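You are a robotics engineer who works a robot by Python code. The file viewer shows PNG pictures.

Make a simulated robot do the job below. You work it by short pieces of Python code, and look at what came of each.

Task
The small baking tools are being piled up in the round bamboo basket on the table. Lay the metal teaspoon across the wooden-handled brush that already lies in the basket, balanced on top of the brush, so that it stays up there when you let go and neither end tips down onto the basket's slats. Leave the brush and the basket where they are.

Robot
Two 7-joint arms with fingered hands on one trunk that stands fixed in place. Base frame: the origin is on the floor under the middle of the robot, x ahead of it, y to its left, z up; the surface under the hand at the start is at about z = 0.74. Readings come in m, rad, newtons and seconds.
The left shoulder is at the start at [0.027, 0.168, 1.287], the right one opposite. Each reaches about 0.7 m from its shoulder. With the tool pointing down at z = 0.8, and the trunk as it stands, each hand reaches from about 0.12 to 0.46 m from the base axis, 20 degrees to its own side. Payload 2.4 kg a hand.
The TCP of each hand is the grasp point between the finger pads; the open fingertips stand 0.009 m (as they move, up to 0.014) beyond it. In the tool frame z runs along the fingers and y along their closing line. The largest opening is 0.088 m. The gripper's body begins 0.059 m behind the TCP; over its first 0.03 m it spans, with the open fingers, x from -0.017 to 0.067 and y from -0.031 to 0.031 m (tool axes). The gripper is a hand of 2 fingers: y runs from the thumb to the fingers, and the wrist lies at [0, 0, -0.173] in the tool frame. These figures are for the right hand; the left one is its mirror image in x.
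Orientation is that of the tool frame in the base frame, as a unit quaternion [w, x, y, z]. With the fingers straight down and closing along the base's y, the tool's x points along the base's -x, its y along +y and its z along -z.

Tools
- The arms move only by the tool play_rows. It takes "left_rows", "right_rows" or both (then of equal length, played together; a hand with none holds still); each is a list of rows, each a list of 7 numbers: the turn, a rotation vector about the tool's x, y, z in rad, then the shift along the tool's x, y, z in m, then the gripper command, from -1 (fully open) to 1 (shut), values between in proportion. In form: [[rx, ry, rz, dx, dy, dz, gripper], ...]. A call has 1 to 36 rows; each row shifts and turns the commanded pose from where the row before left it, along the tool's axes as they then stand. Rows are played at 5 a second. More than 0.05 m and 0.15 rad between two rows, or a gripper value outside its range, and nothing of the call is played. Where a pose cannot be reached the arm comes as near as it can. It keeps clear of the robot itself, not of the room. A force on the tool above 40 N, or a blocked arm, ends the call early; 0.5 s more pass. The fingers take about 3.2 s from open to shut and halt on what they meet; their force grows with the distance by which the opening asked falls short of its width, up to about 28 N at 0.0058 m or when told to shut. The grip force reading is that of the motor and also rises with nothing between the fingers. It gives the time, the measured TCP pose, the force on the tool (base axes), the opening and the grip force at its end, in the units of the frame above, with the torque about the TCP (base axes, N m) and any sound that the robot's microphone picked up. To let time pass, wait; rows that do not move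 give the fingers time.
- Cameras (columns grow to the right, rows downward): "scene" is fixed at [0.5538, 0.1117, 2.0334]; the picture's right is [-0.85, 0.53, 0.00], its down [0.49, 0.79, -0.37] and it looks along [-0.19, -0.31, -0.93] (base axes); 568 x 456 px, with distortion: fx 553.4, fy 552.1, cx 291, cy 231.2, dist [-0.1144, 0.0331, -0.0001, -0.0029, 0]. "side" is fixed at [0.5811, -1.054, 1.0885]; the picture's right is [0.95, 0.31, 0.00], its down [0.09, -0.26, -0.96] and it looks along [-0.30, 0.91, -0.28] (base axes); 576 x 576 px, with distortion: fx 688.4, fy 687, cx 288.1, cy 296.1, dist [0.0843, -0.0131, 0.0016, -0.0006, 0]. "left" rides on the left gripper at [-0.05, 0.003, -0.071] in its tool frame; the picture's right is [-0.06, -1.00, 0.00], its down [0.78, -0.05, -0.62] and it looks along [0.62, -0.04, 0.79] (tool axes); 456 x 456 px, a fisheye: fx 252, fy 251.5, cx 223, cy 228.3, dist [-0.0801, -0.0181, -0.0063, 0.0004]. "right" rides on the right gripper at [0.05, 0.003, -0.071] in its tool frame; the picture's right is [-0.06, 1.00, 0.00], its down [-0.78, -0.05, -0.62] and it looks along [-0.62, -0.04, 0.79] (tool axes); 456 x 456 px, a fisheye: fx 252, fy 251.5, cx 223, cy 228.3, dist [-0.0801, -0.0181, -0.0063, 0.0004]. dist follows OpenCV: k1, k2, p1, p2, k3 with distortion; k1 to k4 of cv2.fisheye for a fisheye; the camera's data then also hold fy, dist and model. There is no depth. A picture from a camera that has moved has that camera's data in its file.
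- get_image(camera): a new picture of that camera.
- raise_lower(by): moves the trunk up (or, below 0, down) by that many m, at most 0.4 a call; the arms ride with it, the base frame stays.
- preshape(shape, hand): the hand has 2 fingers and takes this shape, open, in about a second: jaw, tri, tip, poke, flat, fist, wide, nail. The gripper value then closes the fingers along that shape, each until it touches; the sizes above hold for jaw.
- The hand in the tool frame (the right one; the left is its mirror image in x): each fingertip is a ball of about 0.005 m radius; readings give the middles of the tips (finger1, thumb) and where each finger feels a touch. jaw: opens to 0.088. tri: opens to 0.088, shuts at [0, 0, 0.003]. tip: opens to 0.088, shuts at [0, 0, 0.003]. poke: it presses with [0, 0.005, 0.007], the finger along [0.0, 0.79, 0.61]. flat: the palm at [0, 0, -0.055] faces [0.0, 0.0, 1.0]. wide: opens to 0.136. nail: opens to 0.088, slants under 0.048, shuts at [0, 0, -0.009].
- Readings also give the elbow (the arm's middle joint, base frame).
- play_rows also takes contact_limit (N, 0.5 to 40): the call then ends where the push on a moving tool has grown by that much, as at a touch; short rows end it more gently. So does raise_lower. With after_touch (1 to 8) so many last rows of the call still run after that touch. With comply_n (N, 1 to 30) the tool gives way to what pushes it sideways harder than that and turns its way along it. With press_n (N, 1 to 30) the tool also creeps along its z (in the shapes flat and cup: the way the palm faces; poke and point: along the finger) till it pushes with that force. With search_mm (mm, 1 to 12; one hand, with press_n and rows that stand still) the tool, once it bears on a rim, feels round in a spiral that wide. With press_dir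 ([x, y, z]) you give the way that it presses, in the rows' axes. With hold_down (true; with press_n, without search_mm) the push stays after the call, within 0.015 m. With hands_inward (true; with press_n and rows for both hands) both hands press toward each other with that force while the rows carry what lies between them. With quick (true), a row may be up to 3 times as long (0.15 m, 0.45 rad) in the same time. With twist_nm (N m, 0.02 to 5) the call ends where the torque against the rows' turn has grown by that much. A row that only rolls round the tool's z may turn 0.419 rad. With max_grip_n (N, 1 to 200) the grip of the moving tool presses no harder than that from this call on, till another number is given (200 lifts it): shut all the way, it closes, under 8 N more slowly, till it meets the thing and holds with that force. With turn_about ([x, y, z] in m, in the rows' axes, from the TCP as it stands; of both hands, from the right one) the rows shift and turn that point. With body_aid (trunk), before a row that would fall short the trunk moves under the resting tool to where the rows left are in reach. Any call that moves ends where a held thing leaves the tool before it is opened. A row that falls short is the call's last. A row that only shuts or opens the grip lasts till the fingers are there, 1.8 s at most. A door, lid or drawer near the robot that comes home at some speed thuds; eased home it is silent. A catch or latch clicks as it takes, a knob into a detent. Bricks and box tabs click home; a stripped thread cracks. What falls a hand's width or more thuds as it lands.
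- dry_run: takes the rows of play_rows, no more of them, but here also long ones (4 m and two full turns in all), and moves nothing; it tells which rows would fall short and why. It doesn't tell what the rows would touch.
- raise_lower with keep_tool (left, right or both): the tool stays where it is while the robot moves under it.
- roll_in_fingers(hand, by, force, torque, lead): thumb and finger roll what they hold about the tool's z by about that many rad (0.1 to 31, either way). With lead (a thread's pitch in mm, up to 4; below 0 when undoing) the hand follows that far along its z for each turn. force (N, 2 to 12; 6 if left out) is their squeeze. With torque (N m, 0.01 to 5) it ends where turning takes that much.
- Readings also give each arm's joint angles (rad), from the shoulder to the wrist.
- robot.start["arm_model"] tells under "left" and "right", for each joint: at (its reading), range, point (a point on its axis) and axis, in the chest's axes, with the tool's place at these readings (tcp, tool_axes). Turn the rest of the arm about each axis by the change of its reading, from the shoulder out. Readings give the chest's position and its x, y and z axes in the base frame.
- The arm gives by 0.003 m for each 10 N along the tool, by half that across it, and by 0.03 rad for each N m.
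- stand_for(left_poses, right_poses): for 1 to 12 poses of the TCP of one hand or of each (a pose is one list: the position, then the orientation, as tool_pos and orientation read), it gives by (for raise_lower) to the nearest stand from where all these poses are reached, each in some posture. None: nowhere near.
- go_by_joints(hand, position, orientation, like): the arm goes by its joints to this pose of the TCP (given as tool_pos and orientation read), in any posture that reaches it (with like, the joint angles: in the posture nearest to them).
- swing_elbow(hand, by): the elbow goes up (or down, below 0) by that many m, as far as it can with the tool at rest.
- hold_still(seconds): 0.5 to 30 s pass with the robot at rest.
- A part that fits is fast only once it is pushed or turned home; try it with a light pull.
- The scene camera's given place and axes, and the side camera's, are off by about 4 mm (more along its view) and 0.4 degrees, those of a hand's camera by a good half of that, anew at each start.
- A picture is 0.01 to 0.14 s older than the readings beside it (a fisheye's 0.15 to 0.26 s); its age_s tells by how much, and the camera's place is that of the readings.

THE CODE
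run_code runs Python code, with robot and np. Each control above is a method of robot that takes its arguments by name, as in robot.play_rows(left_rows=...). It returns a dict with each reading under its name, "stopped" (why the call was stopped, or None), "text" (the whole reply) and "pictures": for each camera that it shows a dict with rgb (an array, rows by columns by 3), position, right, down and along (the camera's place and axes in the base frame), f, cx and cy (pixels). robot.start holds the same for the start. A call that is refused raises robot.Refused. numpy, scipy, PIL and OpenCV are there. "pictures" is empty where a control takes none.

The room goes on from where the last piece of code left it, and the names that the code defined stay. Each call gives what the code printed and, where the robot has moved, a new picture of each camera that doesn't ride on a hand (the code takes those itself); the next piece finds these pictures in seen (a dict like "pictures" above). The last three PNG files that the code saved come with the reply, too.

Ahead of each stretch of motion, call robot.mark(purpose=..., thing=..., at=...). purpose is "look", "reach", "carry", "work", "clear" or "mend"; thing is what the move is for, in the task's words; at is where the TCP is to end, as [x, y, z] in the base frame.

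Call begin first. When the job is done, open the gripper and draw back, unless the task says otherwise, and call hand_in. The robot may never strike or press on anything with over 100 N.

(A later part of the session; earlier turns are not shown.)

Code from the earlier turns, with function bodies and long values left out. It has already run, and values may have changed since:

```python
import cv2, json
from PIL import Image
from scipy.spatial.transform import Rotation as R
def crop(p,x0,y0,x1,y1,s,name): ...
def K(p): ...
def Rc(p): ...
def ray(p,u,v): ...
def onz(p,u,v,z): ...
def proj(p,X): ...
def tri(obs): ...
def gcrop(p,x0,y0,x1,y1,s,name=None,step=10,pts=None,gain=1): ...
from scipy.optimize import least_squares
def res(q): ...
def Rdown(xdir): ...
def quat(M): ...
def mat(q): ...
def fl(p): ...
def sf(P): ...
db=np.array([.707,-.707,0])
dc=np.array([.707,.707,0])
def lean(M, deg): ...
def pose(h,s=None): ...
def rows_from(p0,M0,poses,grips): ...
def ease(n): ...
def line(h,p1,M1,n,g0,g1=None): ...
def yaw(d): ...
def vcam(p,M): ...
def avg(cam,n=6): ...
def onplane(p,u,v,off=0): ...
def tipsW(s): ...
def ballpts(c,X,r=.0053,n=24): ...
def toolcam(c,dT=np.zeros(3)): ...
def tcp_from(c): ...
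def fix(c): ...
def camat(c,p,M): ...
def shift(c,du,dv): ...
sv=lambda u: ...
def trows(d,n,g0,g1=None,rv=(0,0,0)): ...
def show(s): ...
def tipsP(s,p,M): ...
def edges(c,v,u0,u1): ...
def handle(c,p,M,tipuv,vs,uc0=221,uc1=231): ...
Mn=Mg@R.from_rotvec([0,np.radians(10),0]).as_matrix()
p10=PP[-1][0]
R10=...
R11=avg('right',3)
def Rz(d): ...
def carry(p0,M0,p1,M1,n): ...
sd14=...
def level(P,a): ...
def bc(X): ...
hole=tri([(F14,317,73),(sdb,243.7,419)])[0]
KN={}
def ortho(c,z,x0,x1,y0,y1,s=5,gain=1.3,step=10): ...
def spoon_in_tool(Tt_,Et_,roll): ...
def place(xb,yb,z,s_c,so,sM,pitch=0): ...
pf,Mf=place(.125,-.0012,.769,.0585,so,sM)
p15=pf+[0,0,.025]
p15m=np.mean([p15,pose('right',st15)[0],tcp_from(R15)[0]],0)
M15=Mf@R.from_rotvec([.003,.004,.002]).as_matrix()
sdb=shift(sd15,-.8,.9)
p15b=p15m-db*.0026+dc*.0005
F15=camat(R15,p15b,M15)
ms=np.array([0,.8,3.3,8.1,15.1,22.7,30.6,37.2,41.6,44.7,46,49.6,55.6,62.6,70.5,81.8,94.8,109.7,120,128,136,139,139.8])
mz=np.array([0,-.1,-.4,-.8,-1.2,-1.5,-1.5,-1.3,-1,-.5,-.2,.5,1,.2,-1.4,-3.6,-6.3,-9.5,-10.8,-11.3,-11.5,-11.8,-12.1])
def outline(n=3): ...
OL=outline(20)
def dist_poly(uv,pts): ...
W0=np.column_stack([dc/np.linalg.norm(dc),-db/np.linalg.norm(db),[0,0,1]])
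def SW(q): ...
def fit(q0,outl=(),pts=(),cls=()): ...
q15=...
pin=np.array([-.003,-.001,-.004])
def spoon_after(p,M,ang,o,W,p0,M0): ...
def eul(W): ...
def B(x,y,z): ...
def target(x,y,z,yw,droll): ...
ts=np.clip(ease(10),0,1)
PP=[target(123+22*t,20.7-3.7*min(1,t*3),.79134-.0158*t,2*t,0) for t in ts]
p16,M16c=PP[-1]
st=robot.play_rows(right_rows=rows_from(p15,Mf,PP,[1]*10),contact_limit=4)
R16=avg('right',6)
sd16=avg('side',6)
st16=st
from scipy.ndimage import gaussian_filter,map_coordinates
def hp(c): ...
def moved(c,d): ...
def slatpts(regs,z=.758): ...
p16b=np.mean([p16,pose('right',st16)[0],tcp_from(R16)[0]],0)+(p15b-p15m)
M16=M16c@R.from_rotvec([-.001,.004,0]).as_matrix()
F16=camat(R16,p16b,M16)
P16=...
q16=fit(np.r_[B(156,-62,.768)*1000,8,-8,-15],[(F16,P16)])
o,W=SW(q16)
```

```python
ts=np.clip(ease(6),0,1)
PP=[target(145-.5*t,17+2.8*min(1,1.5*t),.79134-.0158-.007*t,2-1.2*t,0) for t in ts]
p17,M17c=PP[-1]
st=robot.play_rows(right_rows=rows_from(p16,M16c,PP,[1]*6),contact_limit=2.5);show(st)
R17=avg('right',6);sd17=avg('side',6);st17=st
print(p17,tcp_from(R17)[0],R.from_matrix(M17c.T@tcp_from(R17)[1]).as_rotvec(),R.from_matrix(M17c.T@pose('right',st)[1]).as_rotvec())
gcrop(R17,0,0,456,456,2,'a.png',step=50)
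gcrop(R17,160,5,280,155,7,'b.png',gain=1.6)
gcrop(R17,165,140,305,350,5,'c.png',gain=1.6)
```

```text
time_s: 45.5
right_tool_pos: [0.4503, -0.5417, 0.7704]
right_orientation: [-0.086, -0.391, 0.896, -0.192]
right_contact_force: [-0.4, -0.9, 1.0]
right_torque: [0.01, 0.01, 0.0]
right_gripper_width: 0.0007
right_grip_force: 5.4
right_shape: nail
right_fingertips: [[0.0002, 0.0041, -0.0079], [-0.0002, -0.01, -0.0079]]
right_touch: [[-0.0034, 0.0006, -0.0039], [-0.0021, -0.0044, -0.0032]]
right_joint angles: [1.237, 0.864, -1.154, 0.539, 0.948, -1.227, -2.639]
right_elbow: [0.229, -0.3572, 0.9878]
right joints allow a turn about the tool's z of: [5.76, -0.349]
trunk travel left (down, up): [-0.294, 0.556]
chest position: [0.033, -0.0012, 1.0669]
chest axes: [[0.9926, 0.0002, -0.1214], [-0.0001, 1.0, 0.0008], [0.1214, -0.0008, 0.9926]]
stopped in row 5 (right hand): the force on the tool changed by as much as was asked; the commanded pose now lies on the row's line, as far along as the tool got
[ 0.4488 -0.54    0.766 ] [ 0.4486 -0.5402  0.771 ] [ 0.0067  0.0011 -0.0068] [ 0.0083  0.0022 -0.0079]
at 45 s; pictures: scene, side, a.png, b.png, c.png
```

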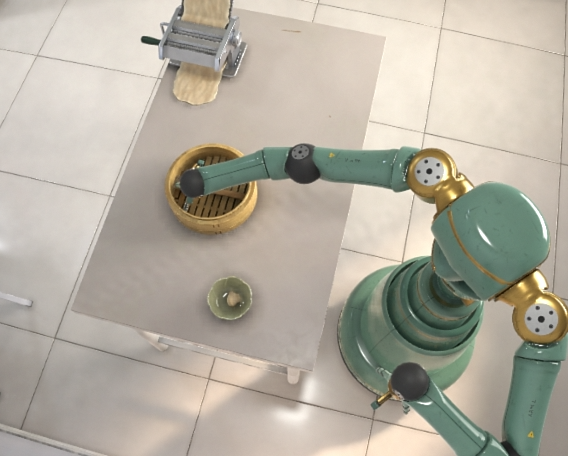

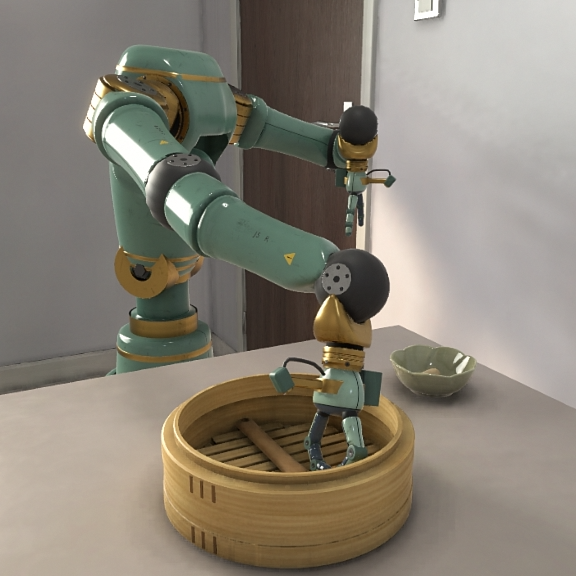

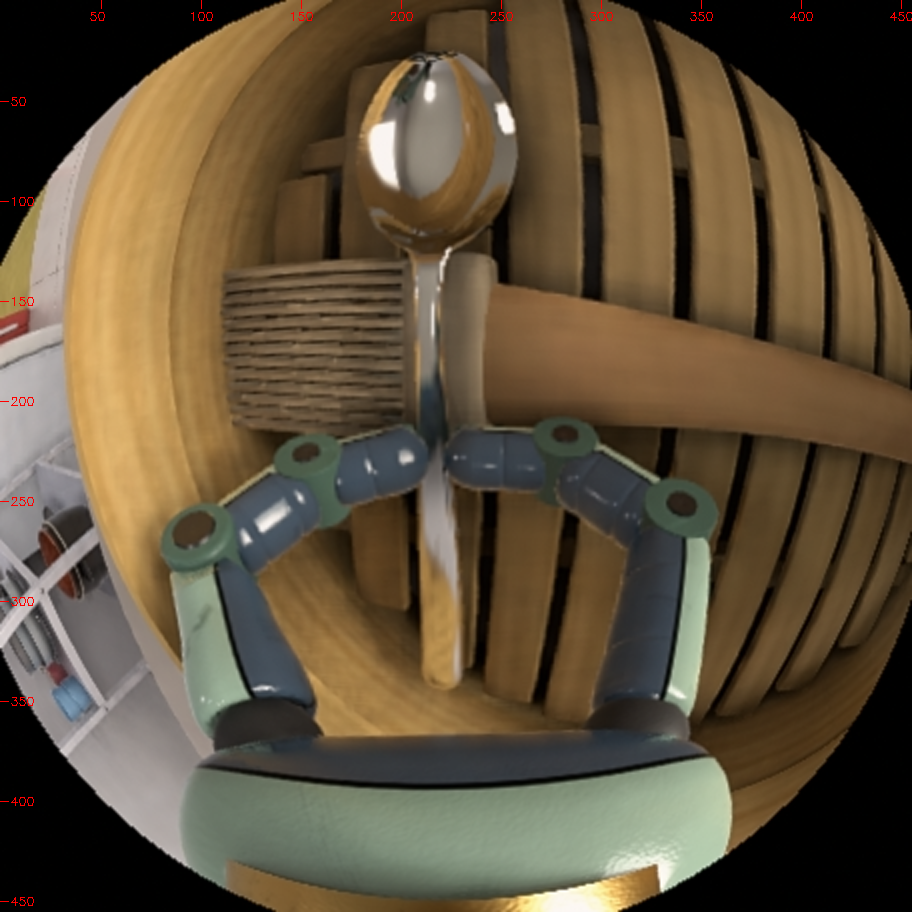

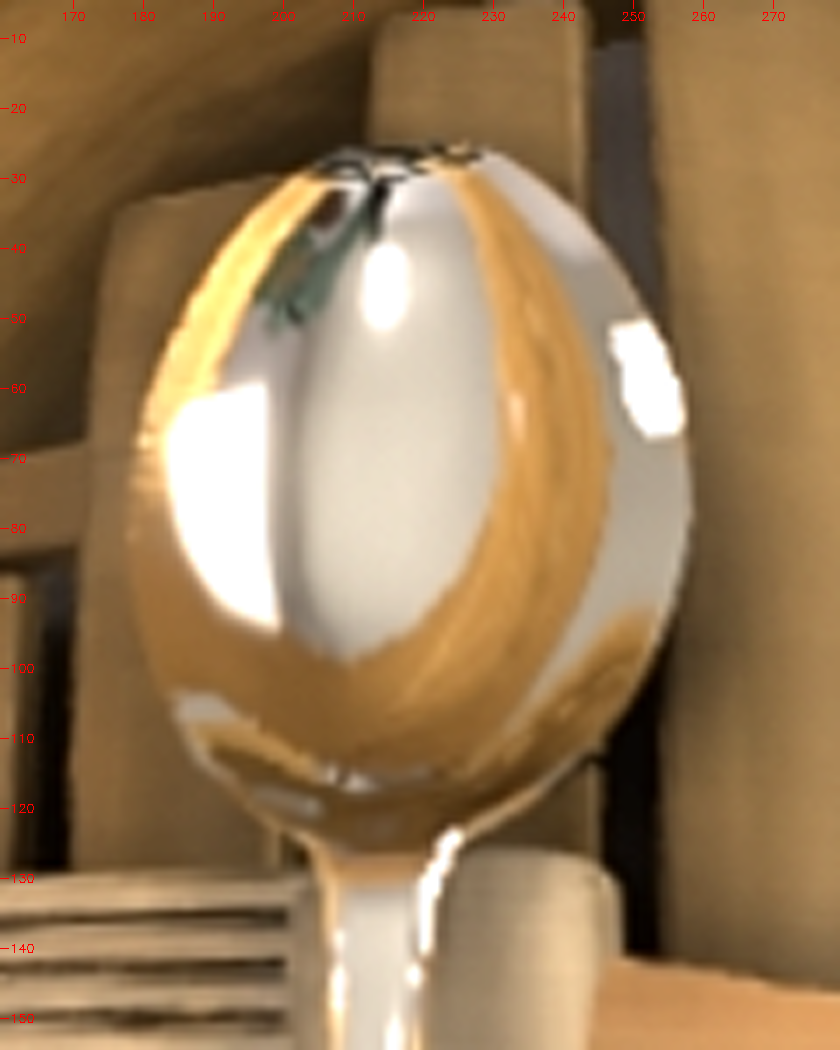

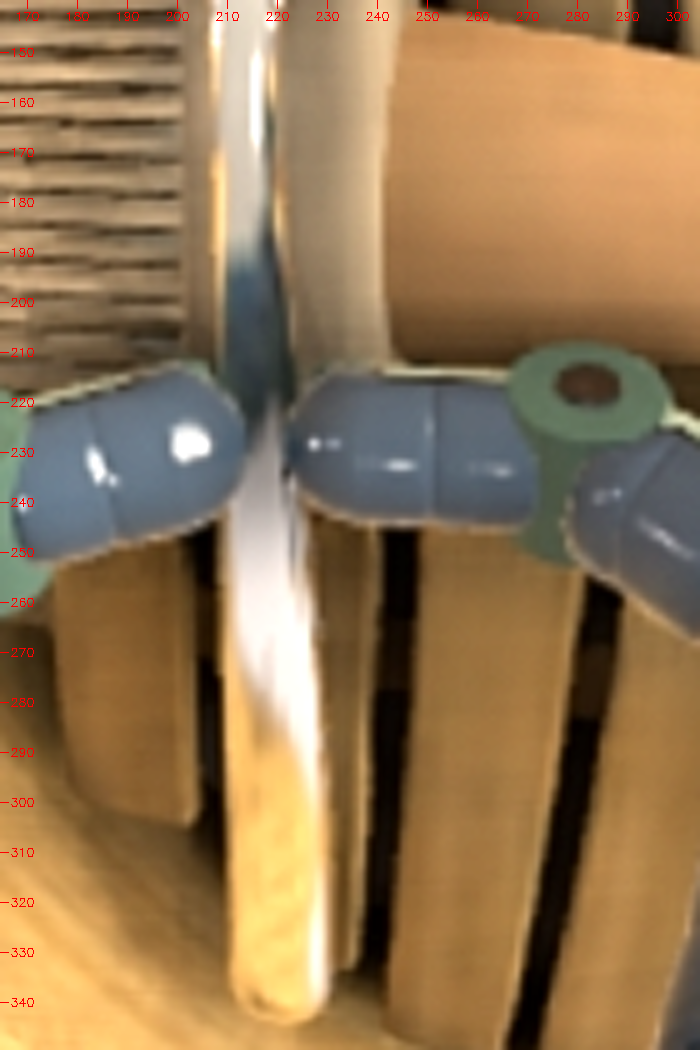

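```python
def track(a,b,u,v,w=9,s=9):
    A=a['rgb'].astype(np.float32).mean(2);Bm=b['rgb'].astype(np.float32).mean(2)
    r=cv2.matchTemplate(Bm[v-w-s:v+w+s+1,u-w-s:u+w+s+1],A[v-w:v+w+1,u-w:u+w+1],cv2.TM_CCOEFF_NORMED)
    j,i=np.unravel_index(r.argmax(),r.shape)
    def sub(a,b,c): return .5*(a-c)/(a-2*b+c)
    try: return np.array([i-s+sub(*r[j,i-1:i+2]),j-s+sub(*r[j-1:j+2,i])]).round(2),r.max().round(2)
    except Exception: return None
for k,(u,v) in {'bind1':(200,490),'bind2':(200,540),'hole':(244,420),'left':(166,432),'right':(406,425),'slatL':(213,440),'slat1':(280,425),'near':(288,476),'far':(250,378)}.items(): print(k,track(sd16,sd17,u,v),track(sd14,sd16,u,v))
p17b=np.mean([pose('right',st17)[0],tcp_from(R17)[0]],0)+(p15b-p15m);M17=M17c@R.from_rotvec([.006,.002,-.006]).as_matrix()
F17=camat(R17,p17b,M17)
P17=[(220,25),(204,28),(193,39),(184.5,53),(178,78),(180,96),(187,112),(197,121.5),(233,28),(244,39),(253,54),(258.5,77),(255,97),(246,111),(233,120),(205.7,140),(222,140),(207,170),(221,170),(207.7,198),(223.5,198),(209.3,260),(228,260),(209.7,290),(230,290),(210.3,320),(230.5,320),(220.5,344.5),(213,342),(228,342)]
q17=fit(q16,[(F17,P17)]);o,W=SW(q17)
for s_ in (0,25,45,77,139.8): X=o+W@np.array([s_,0,np.interp(s_,ms,mz)])/1000;print(s_,bc(X),X[2].round(4),M17.T@(X-p17b))
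for k,b in {'dipI':(310,463),'pipI':(304,440),'pipO':(348,450)}.items(): print(k,track(sd16,sd17,*b,w=5),proj(sdb,p17b+M17@KN[k])[0]-proj(sdb,p16b+M16@KN[k])[0])
Image.fromarray(ortho(F17,.758,20,220,-100,100,5,gain=1.6)).save('a.png')
Image.fromarray(np.hstack([gcrop(c,150,270,300,380,4,gain=1.2) for c in (R16,R17)])).save('b.png')
Image.fromarray(np.vstack([gcrop(c,230,350,430,490,4,gain=1.3) for c in (sd16,sd17)])).save('c.png')
```

```text
bind1 (array([ 2.66, -0.19]), np.float32(0.88)) (array([ 0.16, -0.03]), np.float32(0.98))
bind2 (array([ 2.72, -0.26]), np.float32(0.9)) (array([ 0.02, -0.13]), np.float32(0.98))
hole (array([ 0.24, -0.15]), np.float32(0.97)) (array([0.44, 0.48]), np.float32(0.94))
left (array([ 1.86, -0.67]), np.float32(0.96)) (array([ 0.06, -0.05]), np.float32(0.98))
right (array([1.82, 0.22]), np.float32(0.95)) (array([-0.02,  0.14]), np.float32(0.86))
slatL (array([ 0.58, -0.2 ]), np.float32(0.97)) (array([0.04, 0.02]), np.float32(0.99))
slat1 (array([-0.53, -0.07]), np.float32(0.95)) (array([-0.24, -0.26]), np.float32(0.86))
near (array([ 2.18, -0.65]), np.float32(0.96)) (array([-0.26,  0.06]), np.float32(0.97))
far (array([-0.51,  0.07]), np.float32(1.0)) (array([-0.06, -0.11]), np.float32(0.87))
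fit [ 396.95 -594.95  770.59    2.71   -6.31   -7.54] rms 0.86
0 [149.5242 -60.5628] 0.7706 [0.0722 0.0024 0.0234]
25 [148.5404 -35.5732] 0.7719 [0.0487 0.001  0.0146]
45 [147.4677 -15.8427] 0.7751 [ 0.0309 -0.0004  0.0056]
77 [146.2481  16.1802] 0.7764 [ 0.0008 -0.002  -0.0054]
139.8 [144.4901  79.6059] 0.774 [-0.0603 -0.0046 -0.0223]
dipI (array([2.65, 1.64]), np.float32(0.81)) [3.039  1.5954]
pipI (array([2.35, 1.64]), np.float32(0.73)) [3.2116 1.6368]
pipO (array([1.97, 1.67]), np.float32(0.84)) [2.5169 1.6552]
at 45 s; pictures: a.png, b.png, c.png
```

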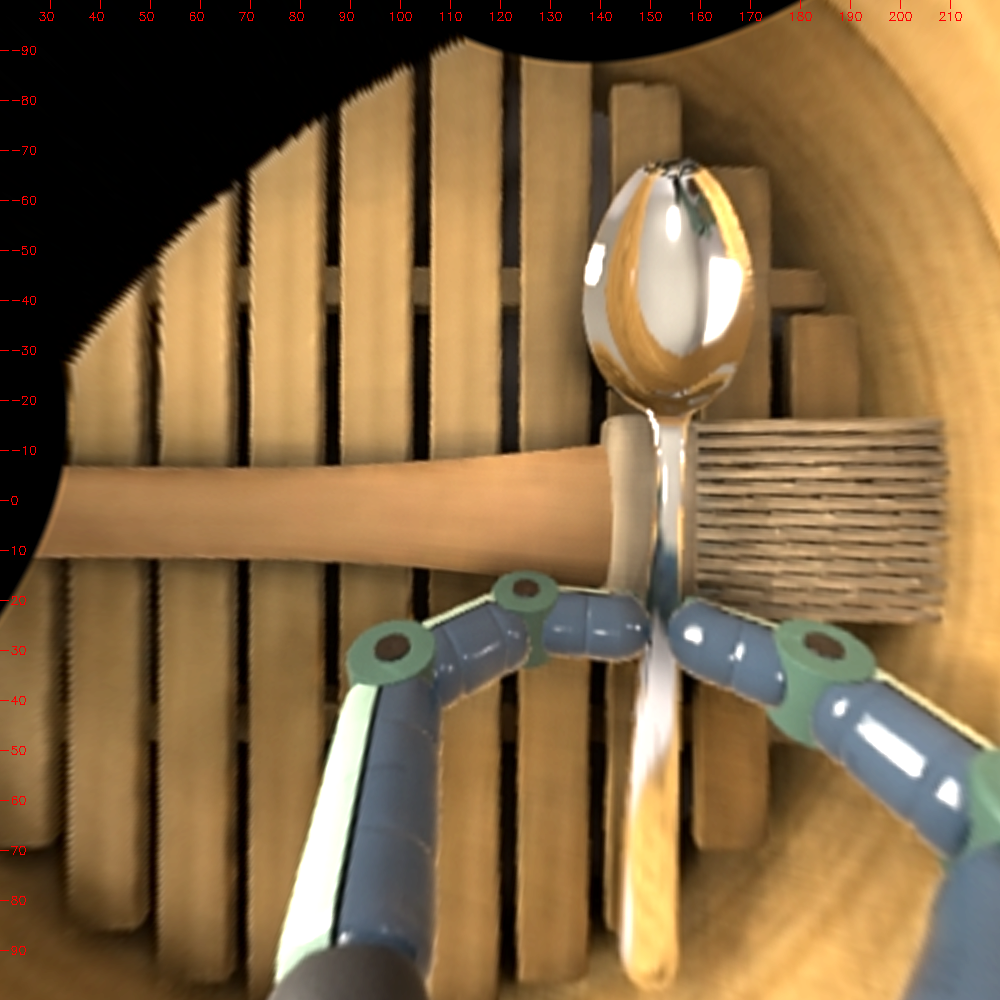

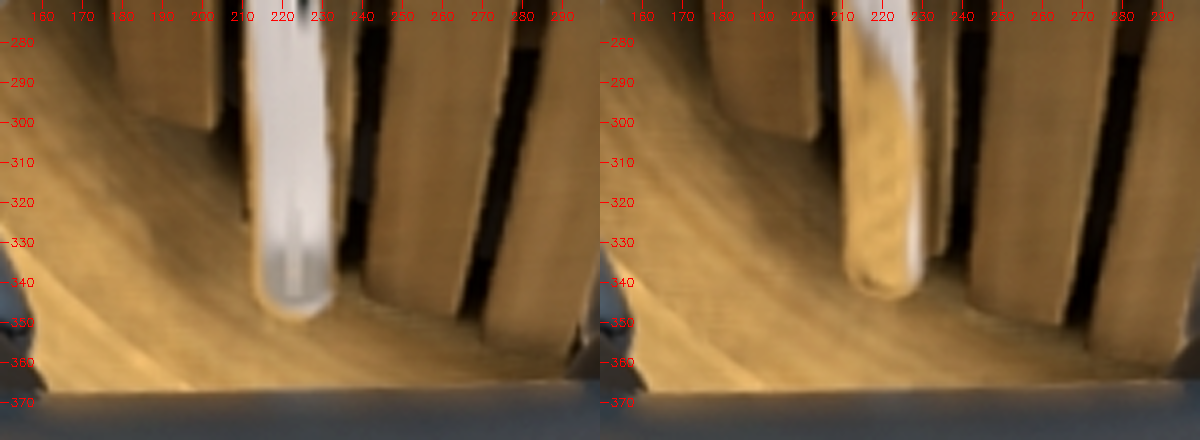

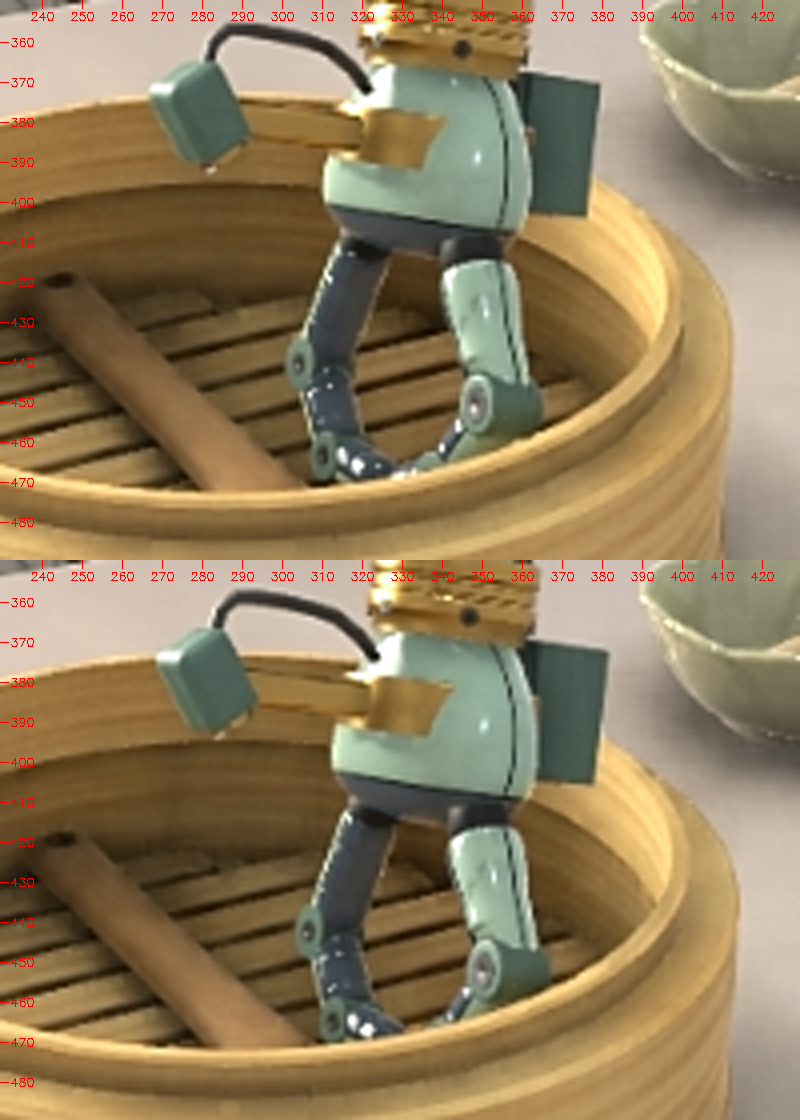

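```python
st=robot.hold_still(seconds=1.5);show(st)
R18=avg('right',8);st18=st
print(tcp_from(R18)[0])
Image.fromarray(np.hstack([gcrop(c,165,15,285,355,3,gain=1.5,step=20) for c in (R16,R17,R18)])).save('a.png')
gcrop(R18,180,110,300,250,7,'b.png',gain=1.9)
```

```text
time_s: 47.0
right_tool_pos: [0.45, -0.5401, 0.7705]
right_orientation: [-0.086, -0.391, 0.896, -0.192]
right_contact_force: [0.7, -1.3, -0.1]
right_mean force: [-0.2, -0.64, -0.1]
right_torque: [0.0, -0.03, 0.03]
right_gripper_width: 0.0007
right_grip_force: 5.0
right_shape: nail
right_fingertips: [[0.0002, 0.0041, -0.0079], [-0.0002, -0.01, -0.0079]]
right_touch: [[-0.0026, 0.0009, -0.0035], [-0.0021, -0.0048, -0.0036]]
right_joint angles: [1.239, 0.86, -1.154, 0.536, 0.946, -1.229, -2.639]
right_elbow: [0.2296, -0.3574, 0.9889]
trunk travel left (down, up): [-0.294, 0.556]
chest position: [0.0331, -0.0012, 1.0669]
chest axes: [[0.9926, 0.0001, -0.1214], [0.0, 1.0, 0.0008], [0.1214, -0.0008, 0.9926]]
[ 0.4507 -0.5403  0.7707]
at 47 s; pictures: scene, side, a.png, b.png
```

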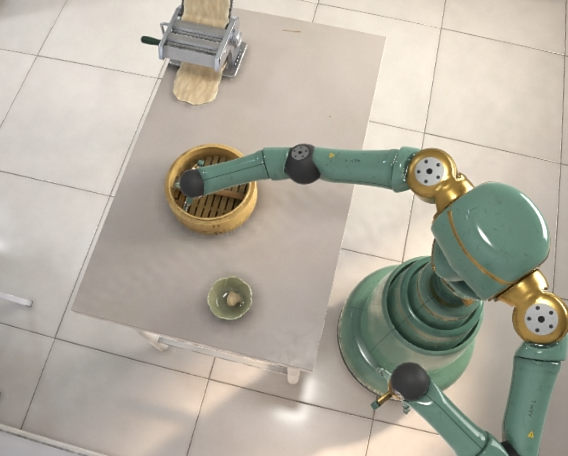

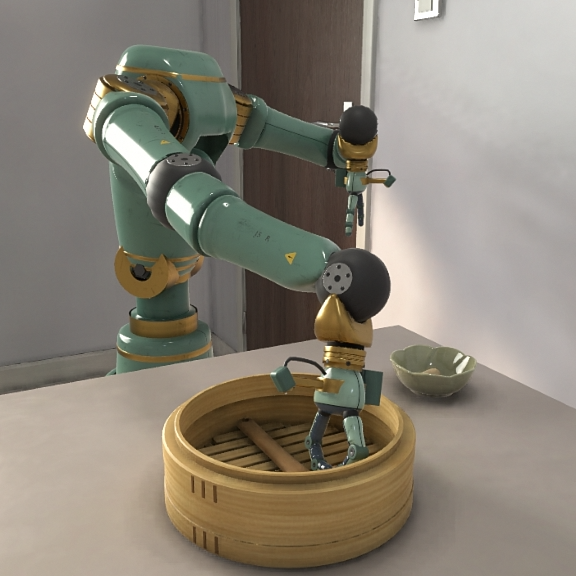

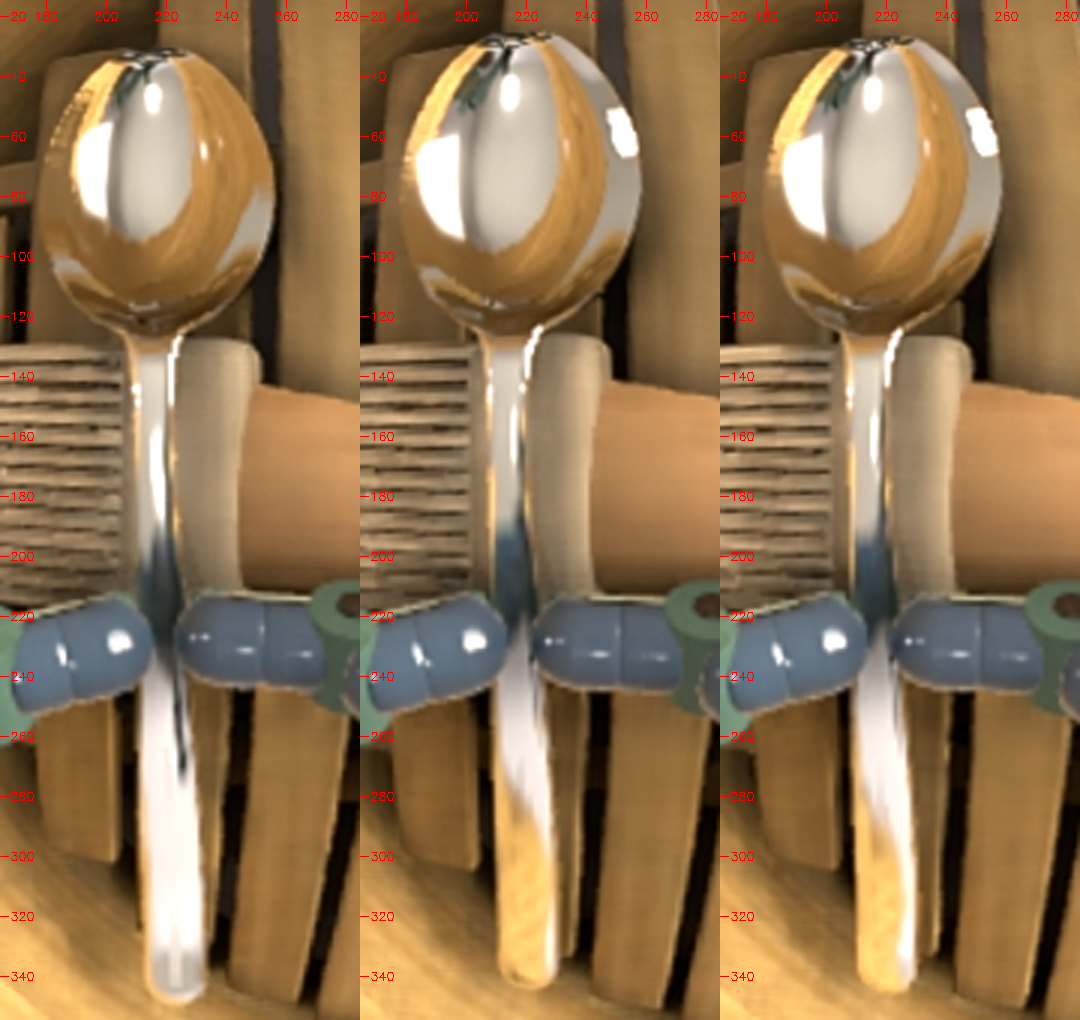

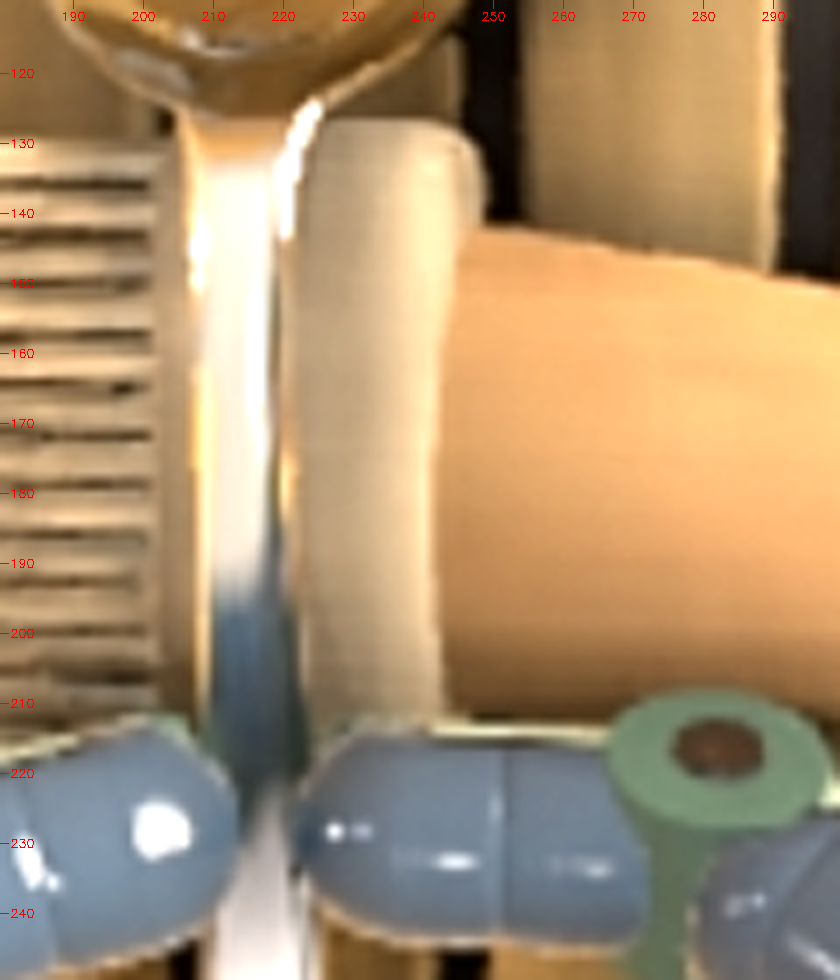

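```python
def autopts(c,q,rng=2.5,skip=(66,92)):
    o,W=SW(q);O=outline(8);n=len(O)//2;uv=proj(c,o+O@W.T)
    im=[gaussian_filter(np.sqrt(c['rgb'][...,k].astype(float)),.6) for k in range(3)]
    out=[];last=None
    for i in list(range(1,n-1))+list(range(n+1,2*n-1)):
        if skip[0]<O[i,0]*1000<skip[1]: continue
        if last is not None and np.linalg.norm(uv[i]-last)<(1.2 if O[i,0]>.136 else 3): continue
        last=uv[i];t=uv[i+1]-uv[i-1];t/=np.linalg.norm(t);nn=np.array([t[1],-t[0]])
        d=np.arange(-rng,rng+.01,.125);P=uv[i]+d[:,None]*nn
        g=np.sqrt(sum(np.gradient(map_coordinates(a,[P[:,1],P[:,0]],order=3,prefilter=False))**2 for a in im))
        j=g.argmax()
        if 0<j<len(d)-1 and g[j]>.06: out.append(P[j])
    return np.array(out)
def autofit(c,q,skip=(66,92),rngs=(3,2,2)):
    for rg in rngs:
        P=autopts(c,q,rg,skip)
        def res(q):
            o,W=SW(q);return dist_poly(proj(c,o+OL@W.T),P)
        r=least_squares(res,q,loss='cauchy',f_scale=.6);q=r.x
    print('auto',q.round(2),len(P),'med',np.median(abs(r.fun)).round(2));return q,P
F10=camat(R10,p10,Mn);F11=camat(R11,p10,Mn)
P10=[(214,6.3),(190,13),(175,35),(167.8,65),(173,95),(190,116),(236,12),(254,33),(265,65),(260,92),(245,114),(212,145),(228,145),(215,190),(228.5,190),(215.3,270),(235.5,270),(217,305),(237,305),(227.5,326.5),(220,323),(235,323)]
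q10=fit(np.r_[383,-197,751.6,7,0,0],[(F10,P10)]);q10,A10=autofit(F10,q10)
P11=[(211,7.5),(186,17),(172,38),(165.5,68),(169,95),(186,116),(231,13),(249,33),(258.5,65),(254,92),(239,114),(203.5,145),(220,145),(208,190),(223,190),(214,270),(234,270),(217,305),(237,305),(227.5,327),(220,323.5),(235,323.5)]
q11=fit(q10,[(F11,P11)]);q11,A11=autofit(F11,q11)
q16,_=autofit(F16,q16);q17,_=autofit(F17,q17)
p18b=np.mean([pose('right',st18)[0],tcp_from(R18)[0]],0)+(p15b-p15m);F18=camat(R18,p18b,M17)
q18,A18=autofit(F18,q17)
def rep(q):
    o,W=SW(q);print('  '.join('s%d (%.1f %.1f z%.1f)'%(s_,*bc(X),X[2]*1000) for s_ in (0,25,45,77,125) for X in [o+W@np.array([s_,0,np.interp(s_,ms,mz)])/1000]))
for q in (q10,q11,q16,q17,q18): rep(q)
Image.fromarray(np.hstack([gcrop(c,155,0,285,355,3,gain=1.4,step=20,pts=proj(c,SW(q)[0]+outline(2)@SW(q)[1].T)) for c,q in ((F10,q10),(F11,q11),(F18,q18))])).save('a.png')
```

```text
fit [ 379.63 -197.54  751.92    7.3    -1.07   -2.33] rms 0.71
auto [ 379.58 -197.46  751.92    7.39   -0.95   -3.43] 122 med 0.35
fit [ 381.2  -198.77  750.33    7.24   -1.82    8.18] rms 0.73
auto [ 381.39 -198.79  750.6     7.21   -1.63   10.12] 142 med 0.36
auto [ 397.3  -598.44  767.64    5.47   -9.5   -12.11] 143 med 0.37
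auto [ 396.93 -595.17  770.36    2.52   -6.31   -5.82] 137 med 0.36
auto [ 397.67 -595.4   767.71    2.81   -8.02   -5.42] 126 med 0.25
s0 (-143.8 208.2 z751.9)  s25 (-146.9 233.0 z750.8)  s45 (-149.5 252.8 z752.2)  s77 (-153.5 284.6 z750.5)  s125 (-159.2 332.4 z742.9)
s0 (-141.6 208.5 z750.6)  s25 (-145.0 233.3 z749.8)  s45 (-147.3 253.1 z751.5)  s77 (-151.7 284.9 z750.2)  s125 (-159.2 332.5 z743.2)
s0 (152.2 -62.8 z767.6)  s25 (150.2 -38.0 z770.3)  s45 (148.1 -18.5 z774.6)  s77 (145.5 13.3 z777.8)  s125 (142.6 61.9 z777.6)
s0 (149.7 -60.7 z770.4)  s25 (148.7 -35.7 z771.6)  s45 (147.7 -16.0 z774.9)  s77 (146.6 16.0 z776.2)  s125 (145.3 64.6 z773.1)
s0 (150.3 -60.4 z767.7)  s25 (149.3 -35.4 z769.7)  s45 (148.2 -15.8 z773.6)  s77 (146.8 16.2 z775.8)  s125 (145.3 64.8 z774.2)
at 47 s; pictures: a.png
```

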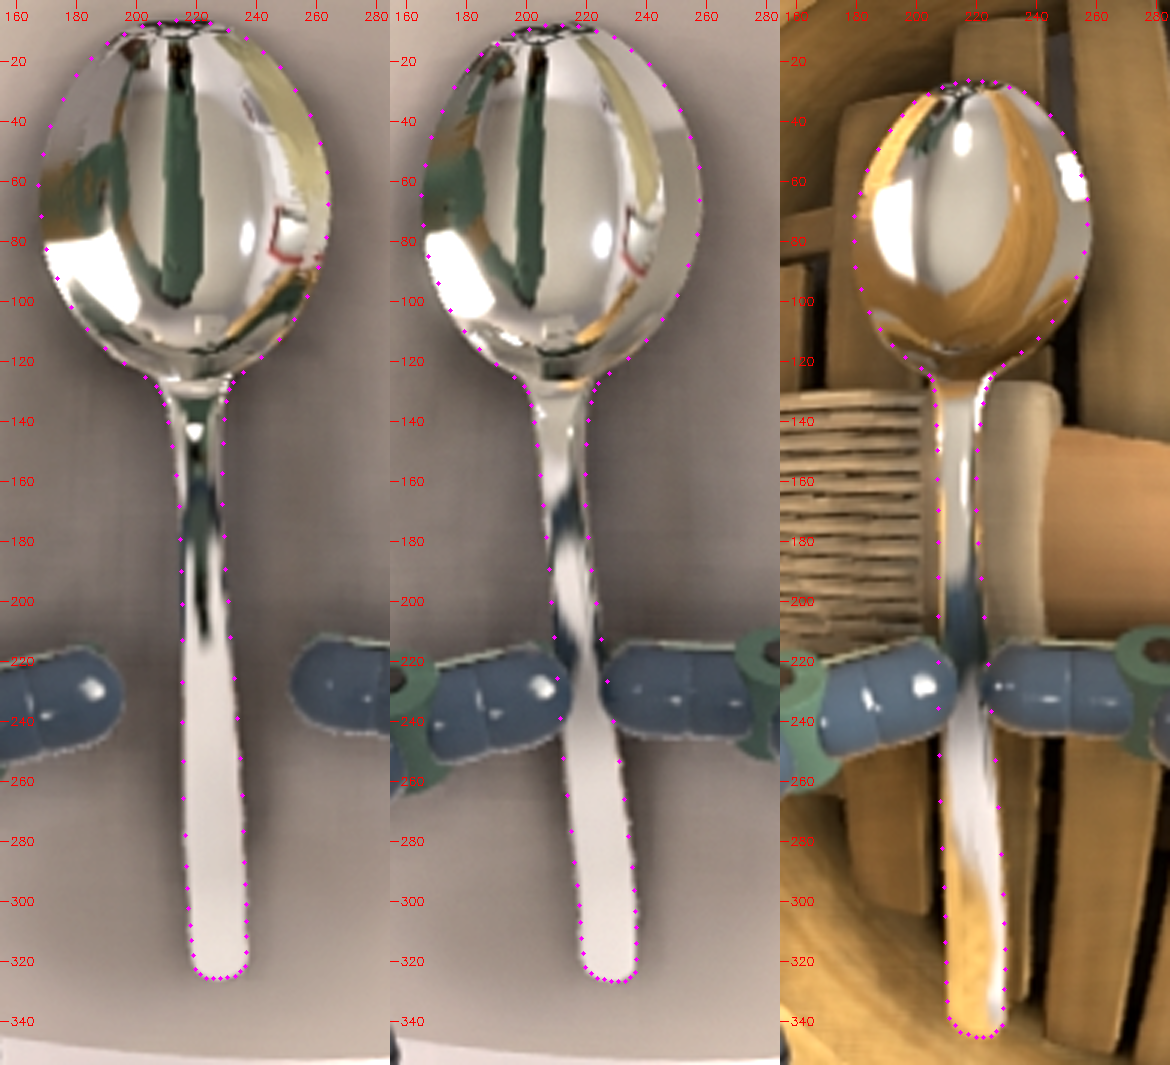

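```python
def wrows(d,n,g,M): return trows(M.T@np.array(d),n,g)
def look(qprev,tag,n=6,skip=(66,92),M=None):
    c=avg('right',n);s=avg('side',3)
    Mm=R.from_matrix([pose('right')[1],tcp_from(c)[1]]+([M,M] if M is not None else [])).mean().as_matrix()
    p=np.mean([pose('right')[0],tcp_from(c)[0]],0)+(p15b-p15m)
    return camat(c,p,Mm),s,p,Mm
sd18=avg('side',3);print(track(sd16,sd18,200,490))
st=robot.play_rows(right_rows=wrows([0,0,-.0045],5,1,M17)+[[0,0,0,0,0,0,1]]*3,contact_limit=3);show(st)
F19,sd19,p19b,M19=look(q18,19,M=M17)
print(p19b-p18b,track(sd18,sd19,203,490),[track(sd18,sd19,*b,w=5) for b in ((307,442),(351,452))])
gcrop(F19,0,0,456,456,2,'a.png',step=50)
Image.fromarray(np.hstack([gcrop(c,160,5,290,355,3,gain=1.5,step=20) for c in (F18,F19)])).save('b.png')
```

```text
(array([ 4.11, -0.61]), np.float32(0.96))
time_s: 48.3
right_tool_pos: [0.4505, -0.5409, 0.769]
right_orientation: [-0.086, -0.391, 0.896, -0.192]
right_contact_force: [-0.7, 0.6, 1.4]
right_torque: [-0.01, 0.03, 0.03]
right_gripper_width: 0.0014
right_grip_force: 4.7
right_shape: nail
right_fingertips: [[0.0, 0.0047, -0.0083], [-0.0002, -0.01, -0.0079]]
right_touch: [[-0.0022, 0.0024, -0.0033], [-0.0013, -0.0051, -0.0027]]
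right_joint angles: [1.243, 0.848, -1.152, 0.506, 0.946, -1.218, -2.655]
right_elbow: [0.2343, -0.3526, 0.9901]
right joints allow a turn about the tool's z of: [5.76, -0.349]
trunk travel left (down, up): [-0.294, 0.556]
chest position: [0.0328, -0.0009, 1.067]
chest axes: [[0.9926, 0.0001, -0.1212], [0.0, 1.0, 0.0005], [0.1212, -0.0005, 0.9926]]
stopped in row 4 (right hand): the force on the tool changed by as much as was asked; the commanded pose now lies on the row's line, as far along as the tool got
[-0.0003 -0.0005 -0.0014] (array([ 0.15, -0.13]), np.float32(0.95)) [(array([-0.16,  0.82]), np.float32(0.86)), (array([-0.11,  1.73]), np.float32(0.9))]
at 48 s; pictures: scene, side, a.png, b.png
```

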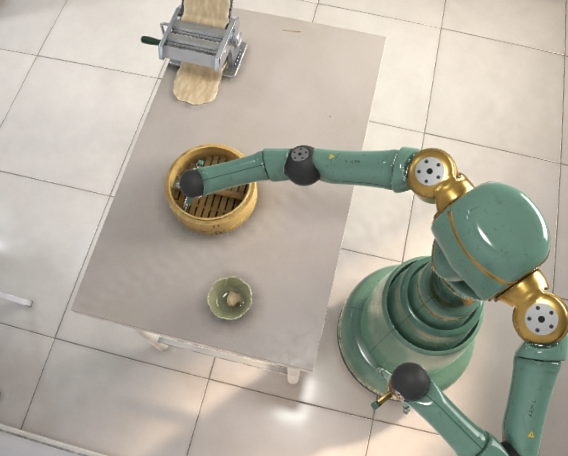

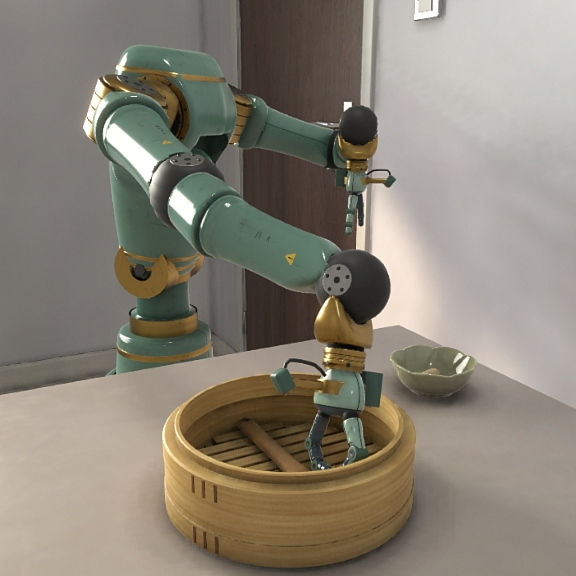

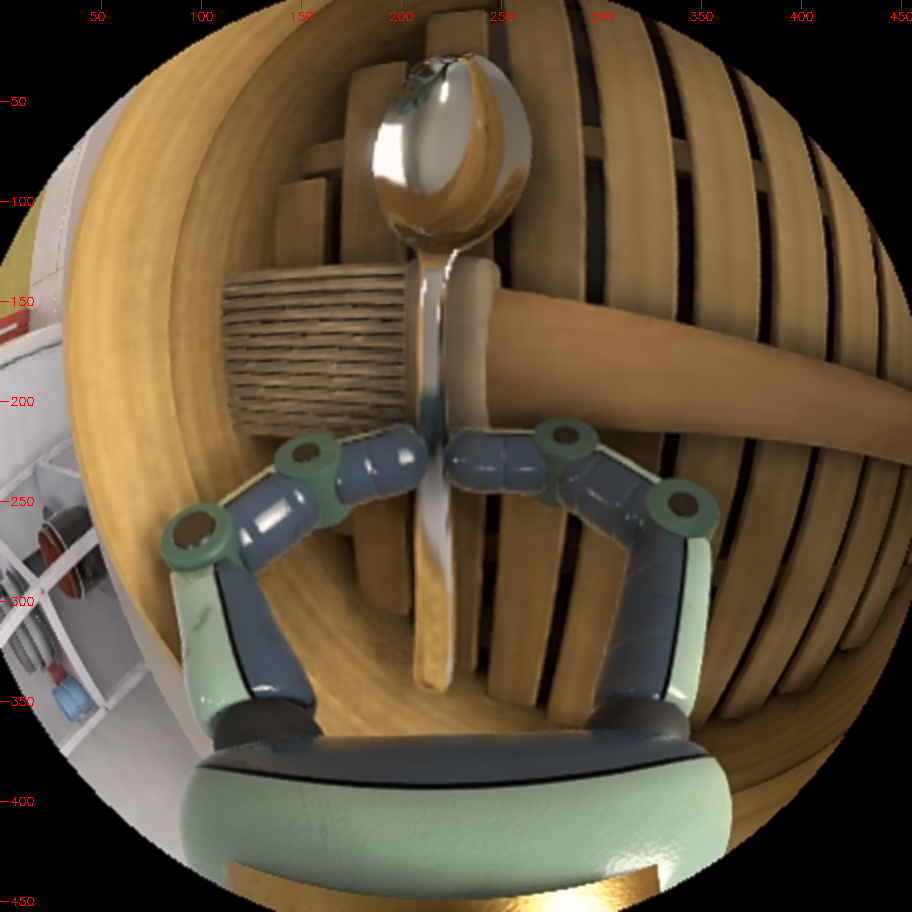

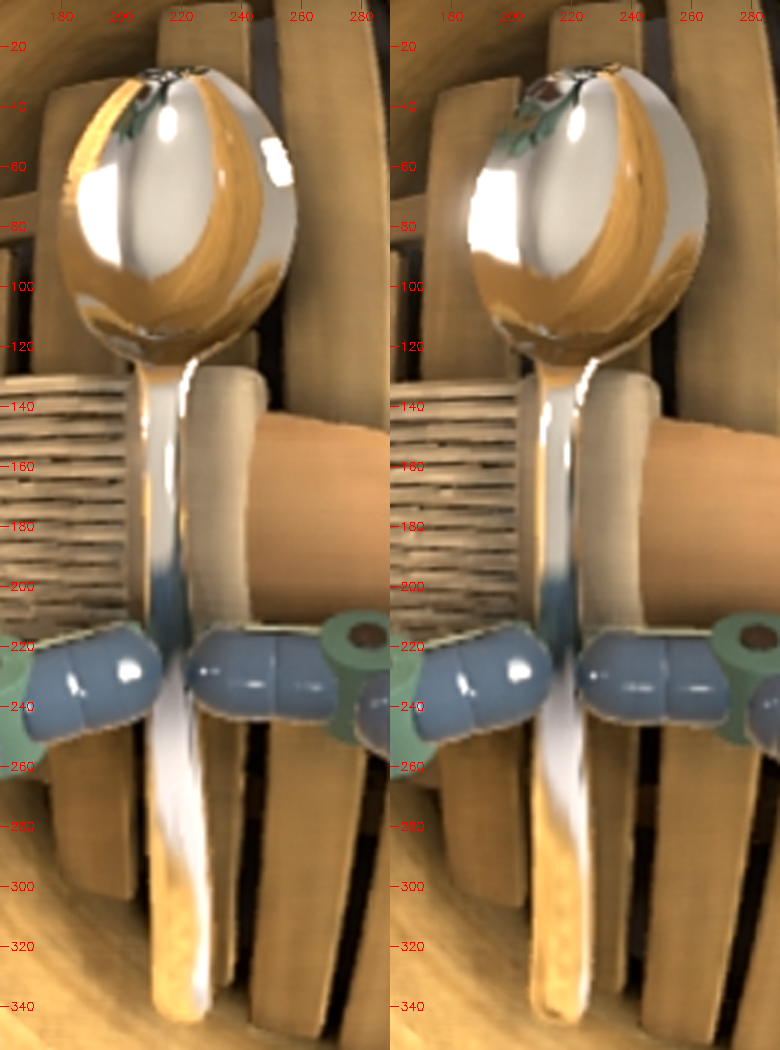

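```python
def register(c,ref,regs,d0=None,wrot=.6):
    X=slatpts(regs);a=proj(ref,X);ok=np.linalg.norm(a-[223,228],axis=1)<228
    b=proj(c,X);ok&=(np.linalg.norm(b-[223,228],axis=1)<222)&(b[:,1]>8);X=X[ok];a=a[ok]
    d=np.zeros(6) if d0 is None else np.array(d0,float)
    for sg in (2.5,.5):
        A=map_coordinates(gaussian_filter(hp(ref),sg),[a[:,1],a[:,0]],order=1);A/=A.std();Hc=gaussian_filter(hp(c),sg)
        def res(d):
            b=proj(moved(c,d),X);v=map_coordinates(Hc,[b[:,1],b[:,0]],order=1);return np.r_[(v/v.std()-A)*.1,d[3:5]*wrot]
        def jac(d): return np.array([(res(d+e*.03)-res(d-e*.03))/.06 for e in np.eye(6)]).T
        r=least_squares(res,d,jac=jac,max_nfev=25);d=r.x
    print('reg',d.round(2),(r.fun.std()*10).round(2));return moved(c,d)
regs=[(45,122,-95,-20),(45,112,62,98),(125,158,-96,-72),(174,192,-50,-24)]
G16=register(F16,F15,regs);G17=register(F17,F15,regs,[-2,-1,0,0,0,0]);G18=register(F18,F15,regs,[-3,-2,0,0,0,0]);G19=register(F19,F15,regs,[-3,-2,0,0,0,0])
P19=[(229,26),(211,29.5),(200,40),(191,55),(185.5,78),(187,96),(192,111),(201,121),(242,28.5),(252,39),(260.5,54),(265,75),(261.5,95),(252,110),(238,120),(207.5,142),(223,142),(208.5,170),(222,170),(208,198),(223.5,198),(208,260),(225,260),(207,290),(226.5,290),(206.5,320),(226.5,320),(216,345.5),(209,343),(223.5,343)]
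q19=fit(q18,[(G19,P19)]);q19,_=autofit(G19,q19,rngs=(2,1.5));rep(q19)
def carryq(q,F,G):
    o,W=SW(q);D=Rc(G).T@Rc(F);return np.r_[(G['position']+D@(o-F['position']))*1000,eul(D@W)]
for q,F,G in ((q16,F16,G16),(q17,F17,G17),(q18,F18,G18)): g=carryq(q,F,G);print(g[3:]);rep(g)
q15a,_=autofit(F15,q15,skip=(66,150),rngs=(2,));rep(q15);rep(q15a)
gcrop(F19,175,105,305,255,7,'a.png',gain=1.9)
```

```text
reg [ 0.46 -0.44 -0.97  0.01 -0.01  0.07] 0.81
reg [-2.11 -0.99 -1.49 -0.38 -0.38  0.29] 0.85
reg [-3.14 -1.61 -1.09 -0.56 -0.31  0.09] 0.86
reg [-2.82 -1.71 -0.98 -0.8  -0.08  0.26] 0.87
fit [ 392.8  -594.9   767.65    0.28   -6.91   -2.08] rms 0.87
auto [ 392.6  -594.71  767.41   -0.12   -6.79   -0.01] 136 med 0.44
s0 (146.3 -63.5 z767.4)  s25 (146.3 -38.5 z768.9)  s45 (146.4 -18.7 z772.3)  s77 (146.4 13.3 z773.9)  s125 (146.5 61.9 z771.2)
[  5.5087  -9.5066 -12.1114]
s0 (152.9 -62.7 z766.7)  s25 (150.8 -37.9 z769.3)  s45 (148.7 -18.5 z773.7)  s77 (146.1 13.3 z776.8)  s125 (143.2 62.0 z776.6)
[ 2.7202 -6.2954 -6.1255]
s0 (149.5 -62.8 z769.0)  s25 (148.4 -37.8 z770.3)  s45 (147.4 -18.1 z773.5)  s77 (146.1 13.9 z774.8)  s125 (144.7 62.5 z771.7)
[ 2.911  -7.9051 -5.7755]
s0 (149.8 -63.9 z766.9)  s25 (148.7 -38.9 z768.8)  s45 (147.6 -19.3 z772.7)  s77 (146.2 12.7 z774.9)  s125 (144.6 61.4 z773.1)
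auto [ 395.97 -580.98  762.48   15.32  -27.49  -24.1 ] 76 med 0.34
s0 (139.1 -52.1 z761.9)  s25 (134.0 -29.4 z771.0)  s45 (129.4 -12.2 z780.2)  s77 (123.0 17.1 z791.6)  s125 (114.8 63.4 z804.4)
s0 (139.0 -51.4 z762.5)  s25 (133.5 -29.2 z772.8)  s45 (128.5 -12.7 z782.9)  s77 (121.7 15.9 z795.9)  s125 (112.8 61.3 z811.2)
at 48 s; pictures: a.png
```

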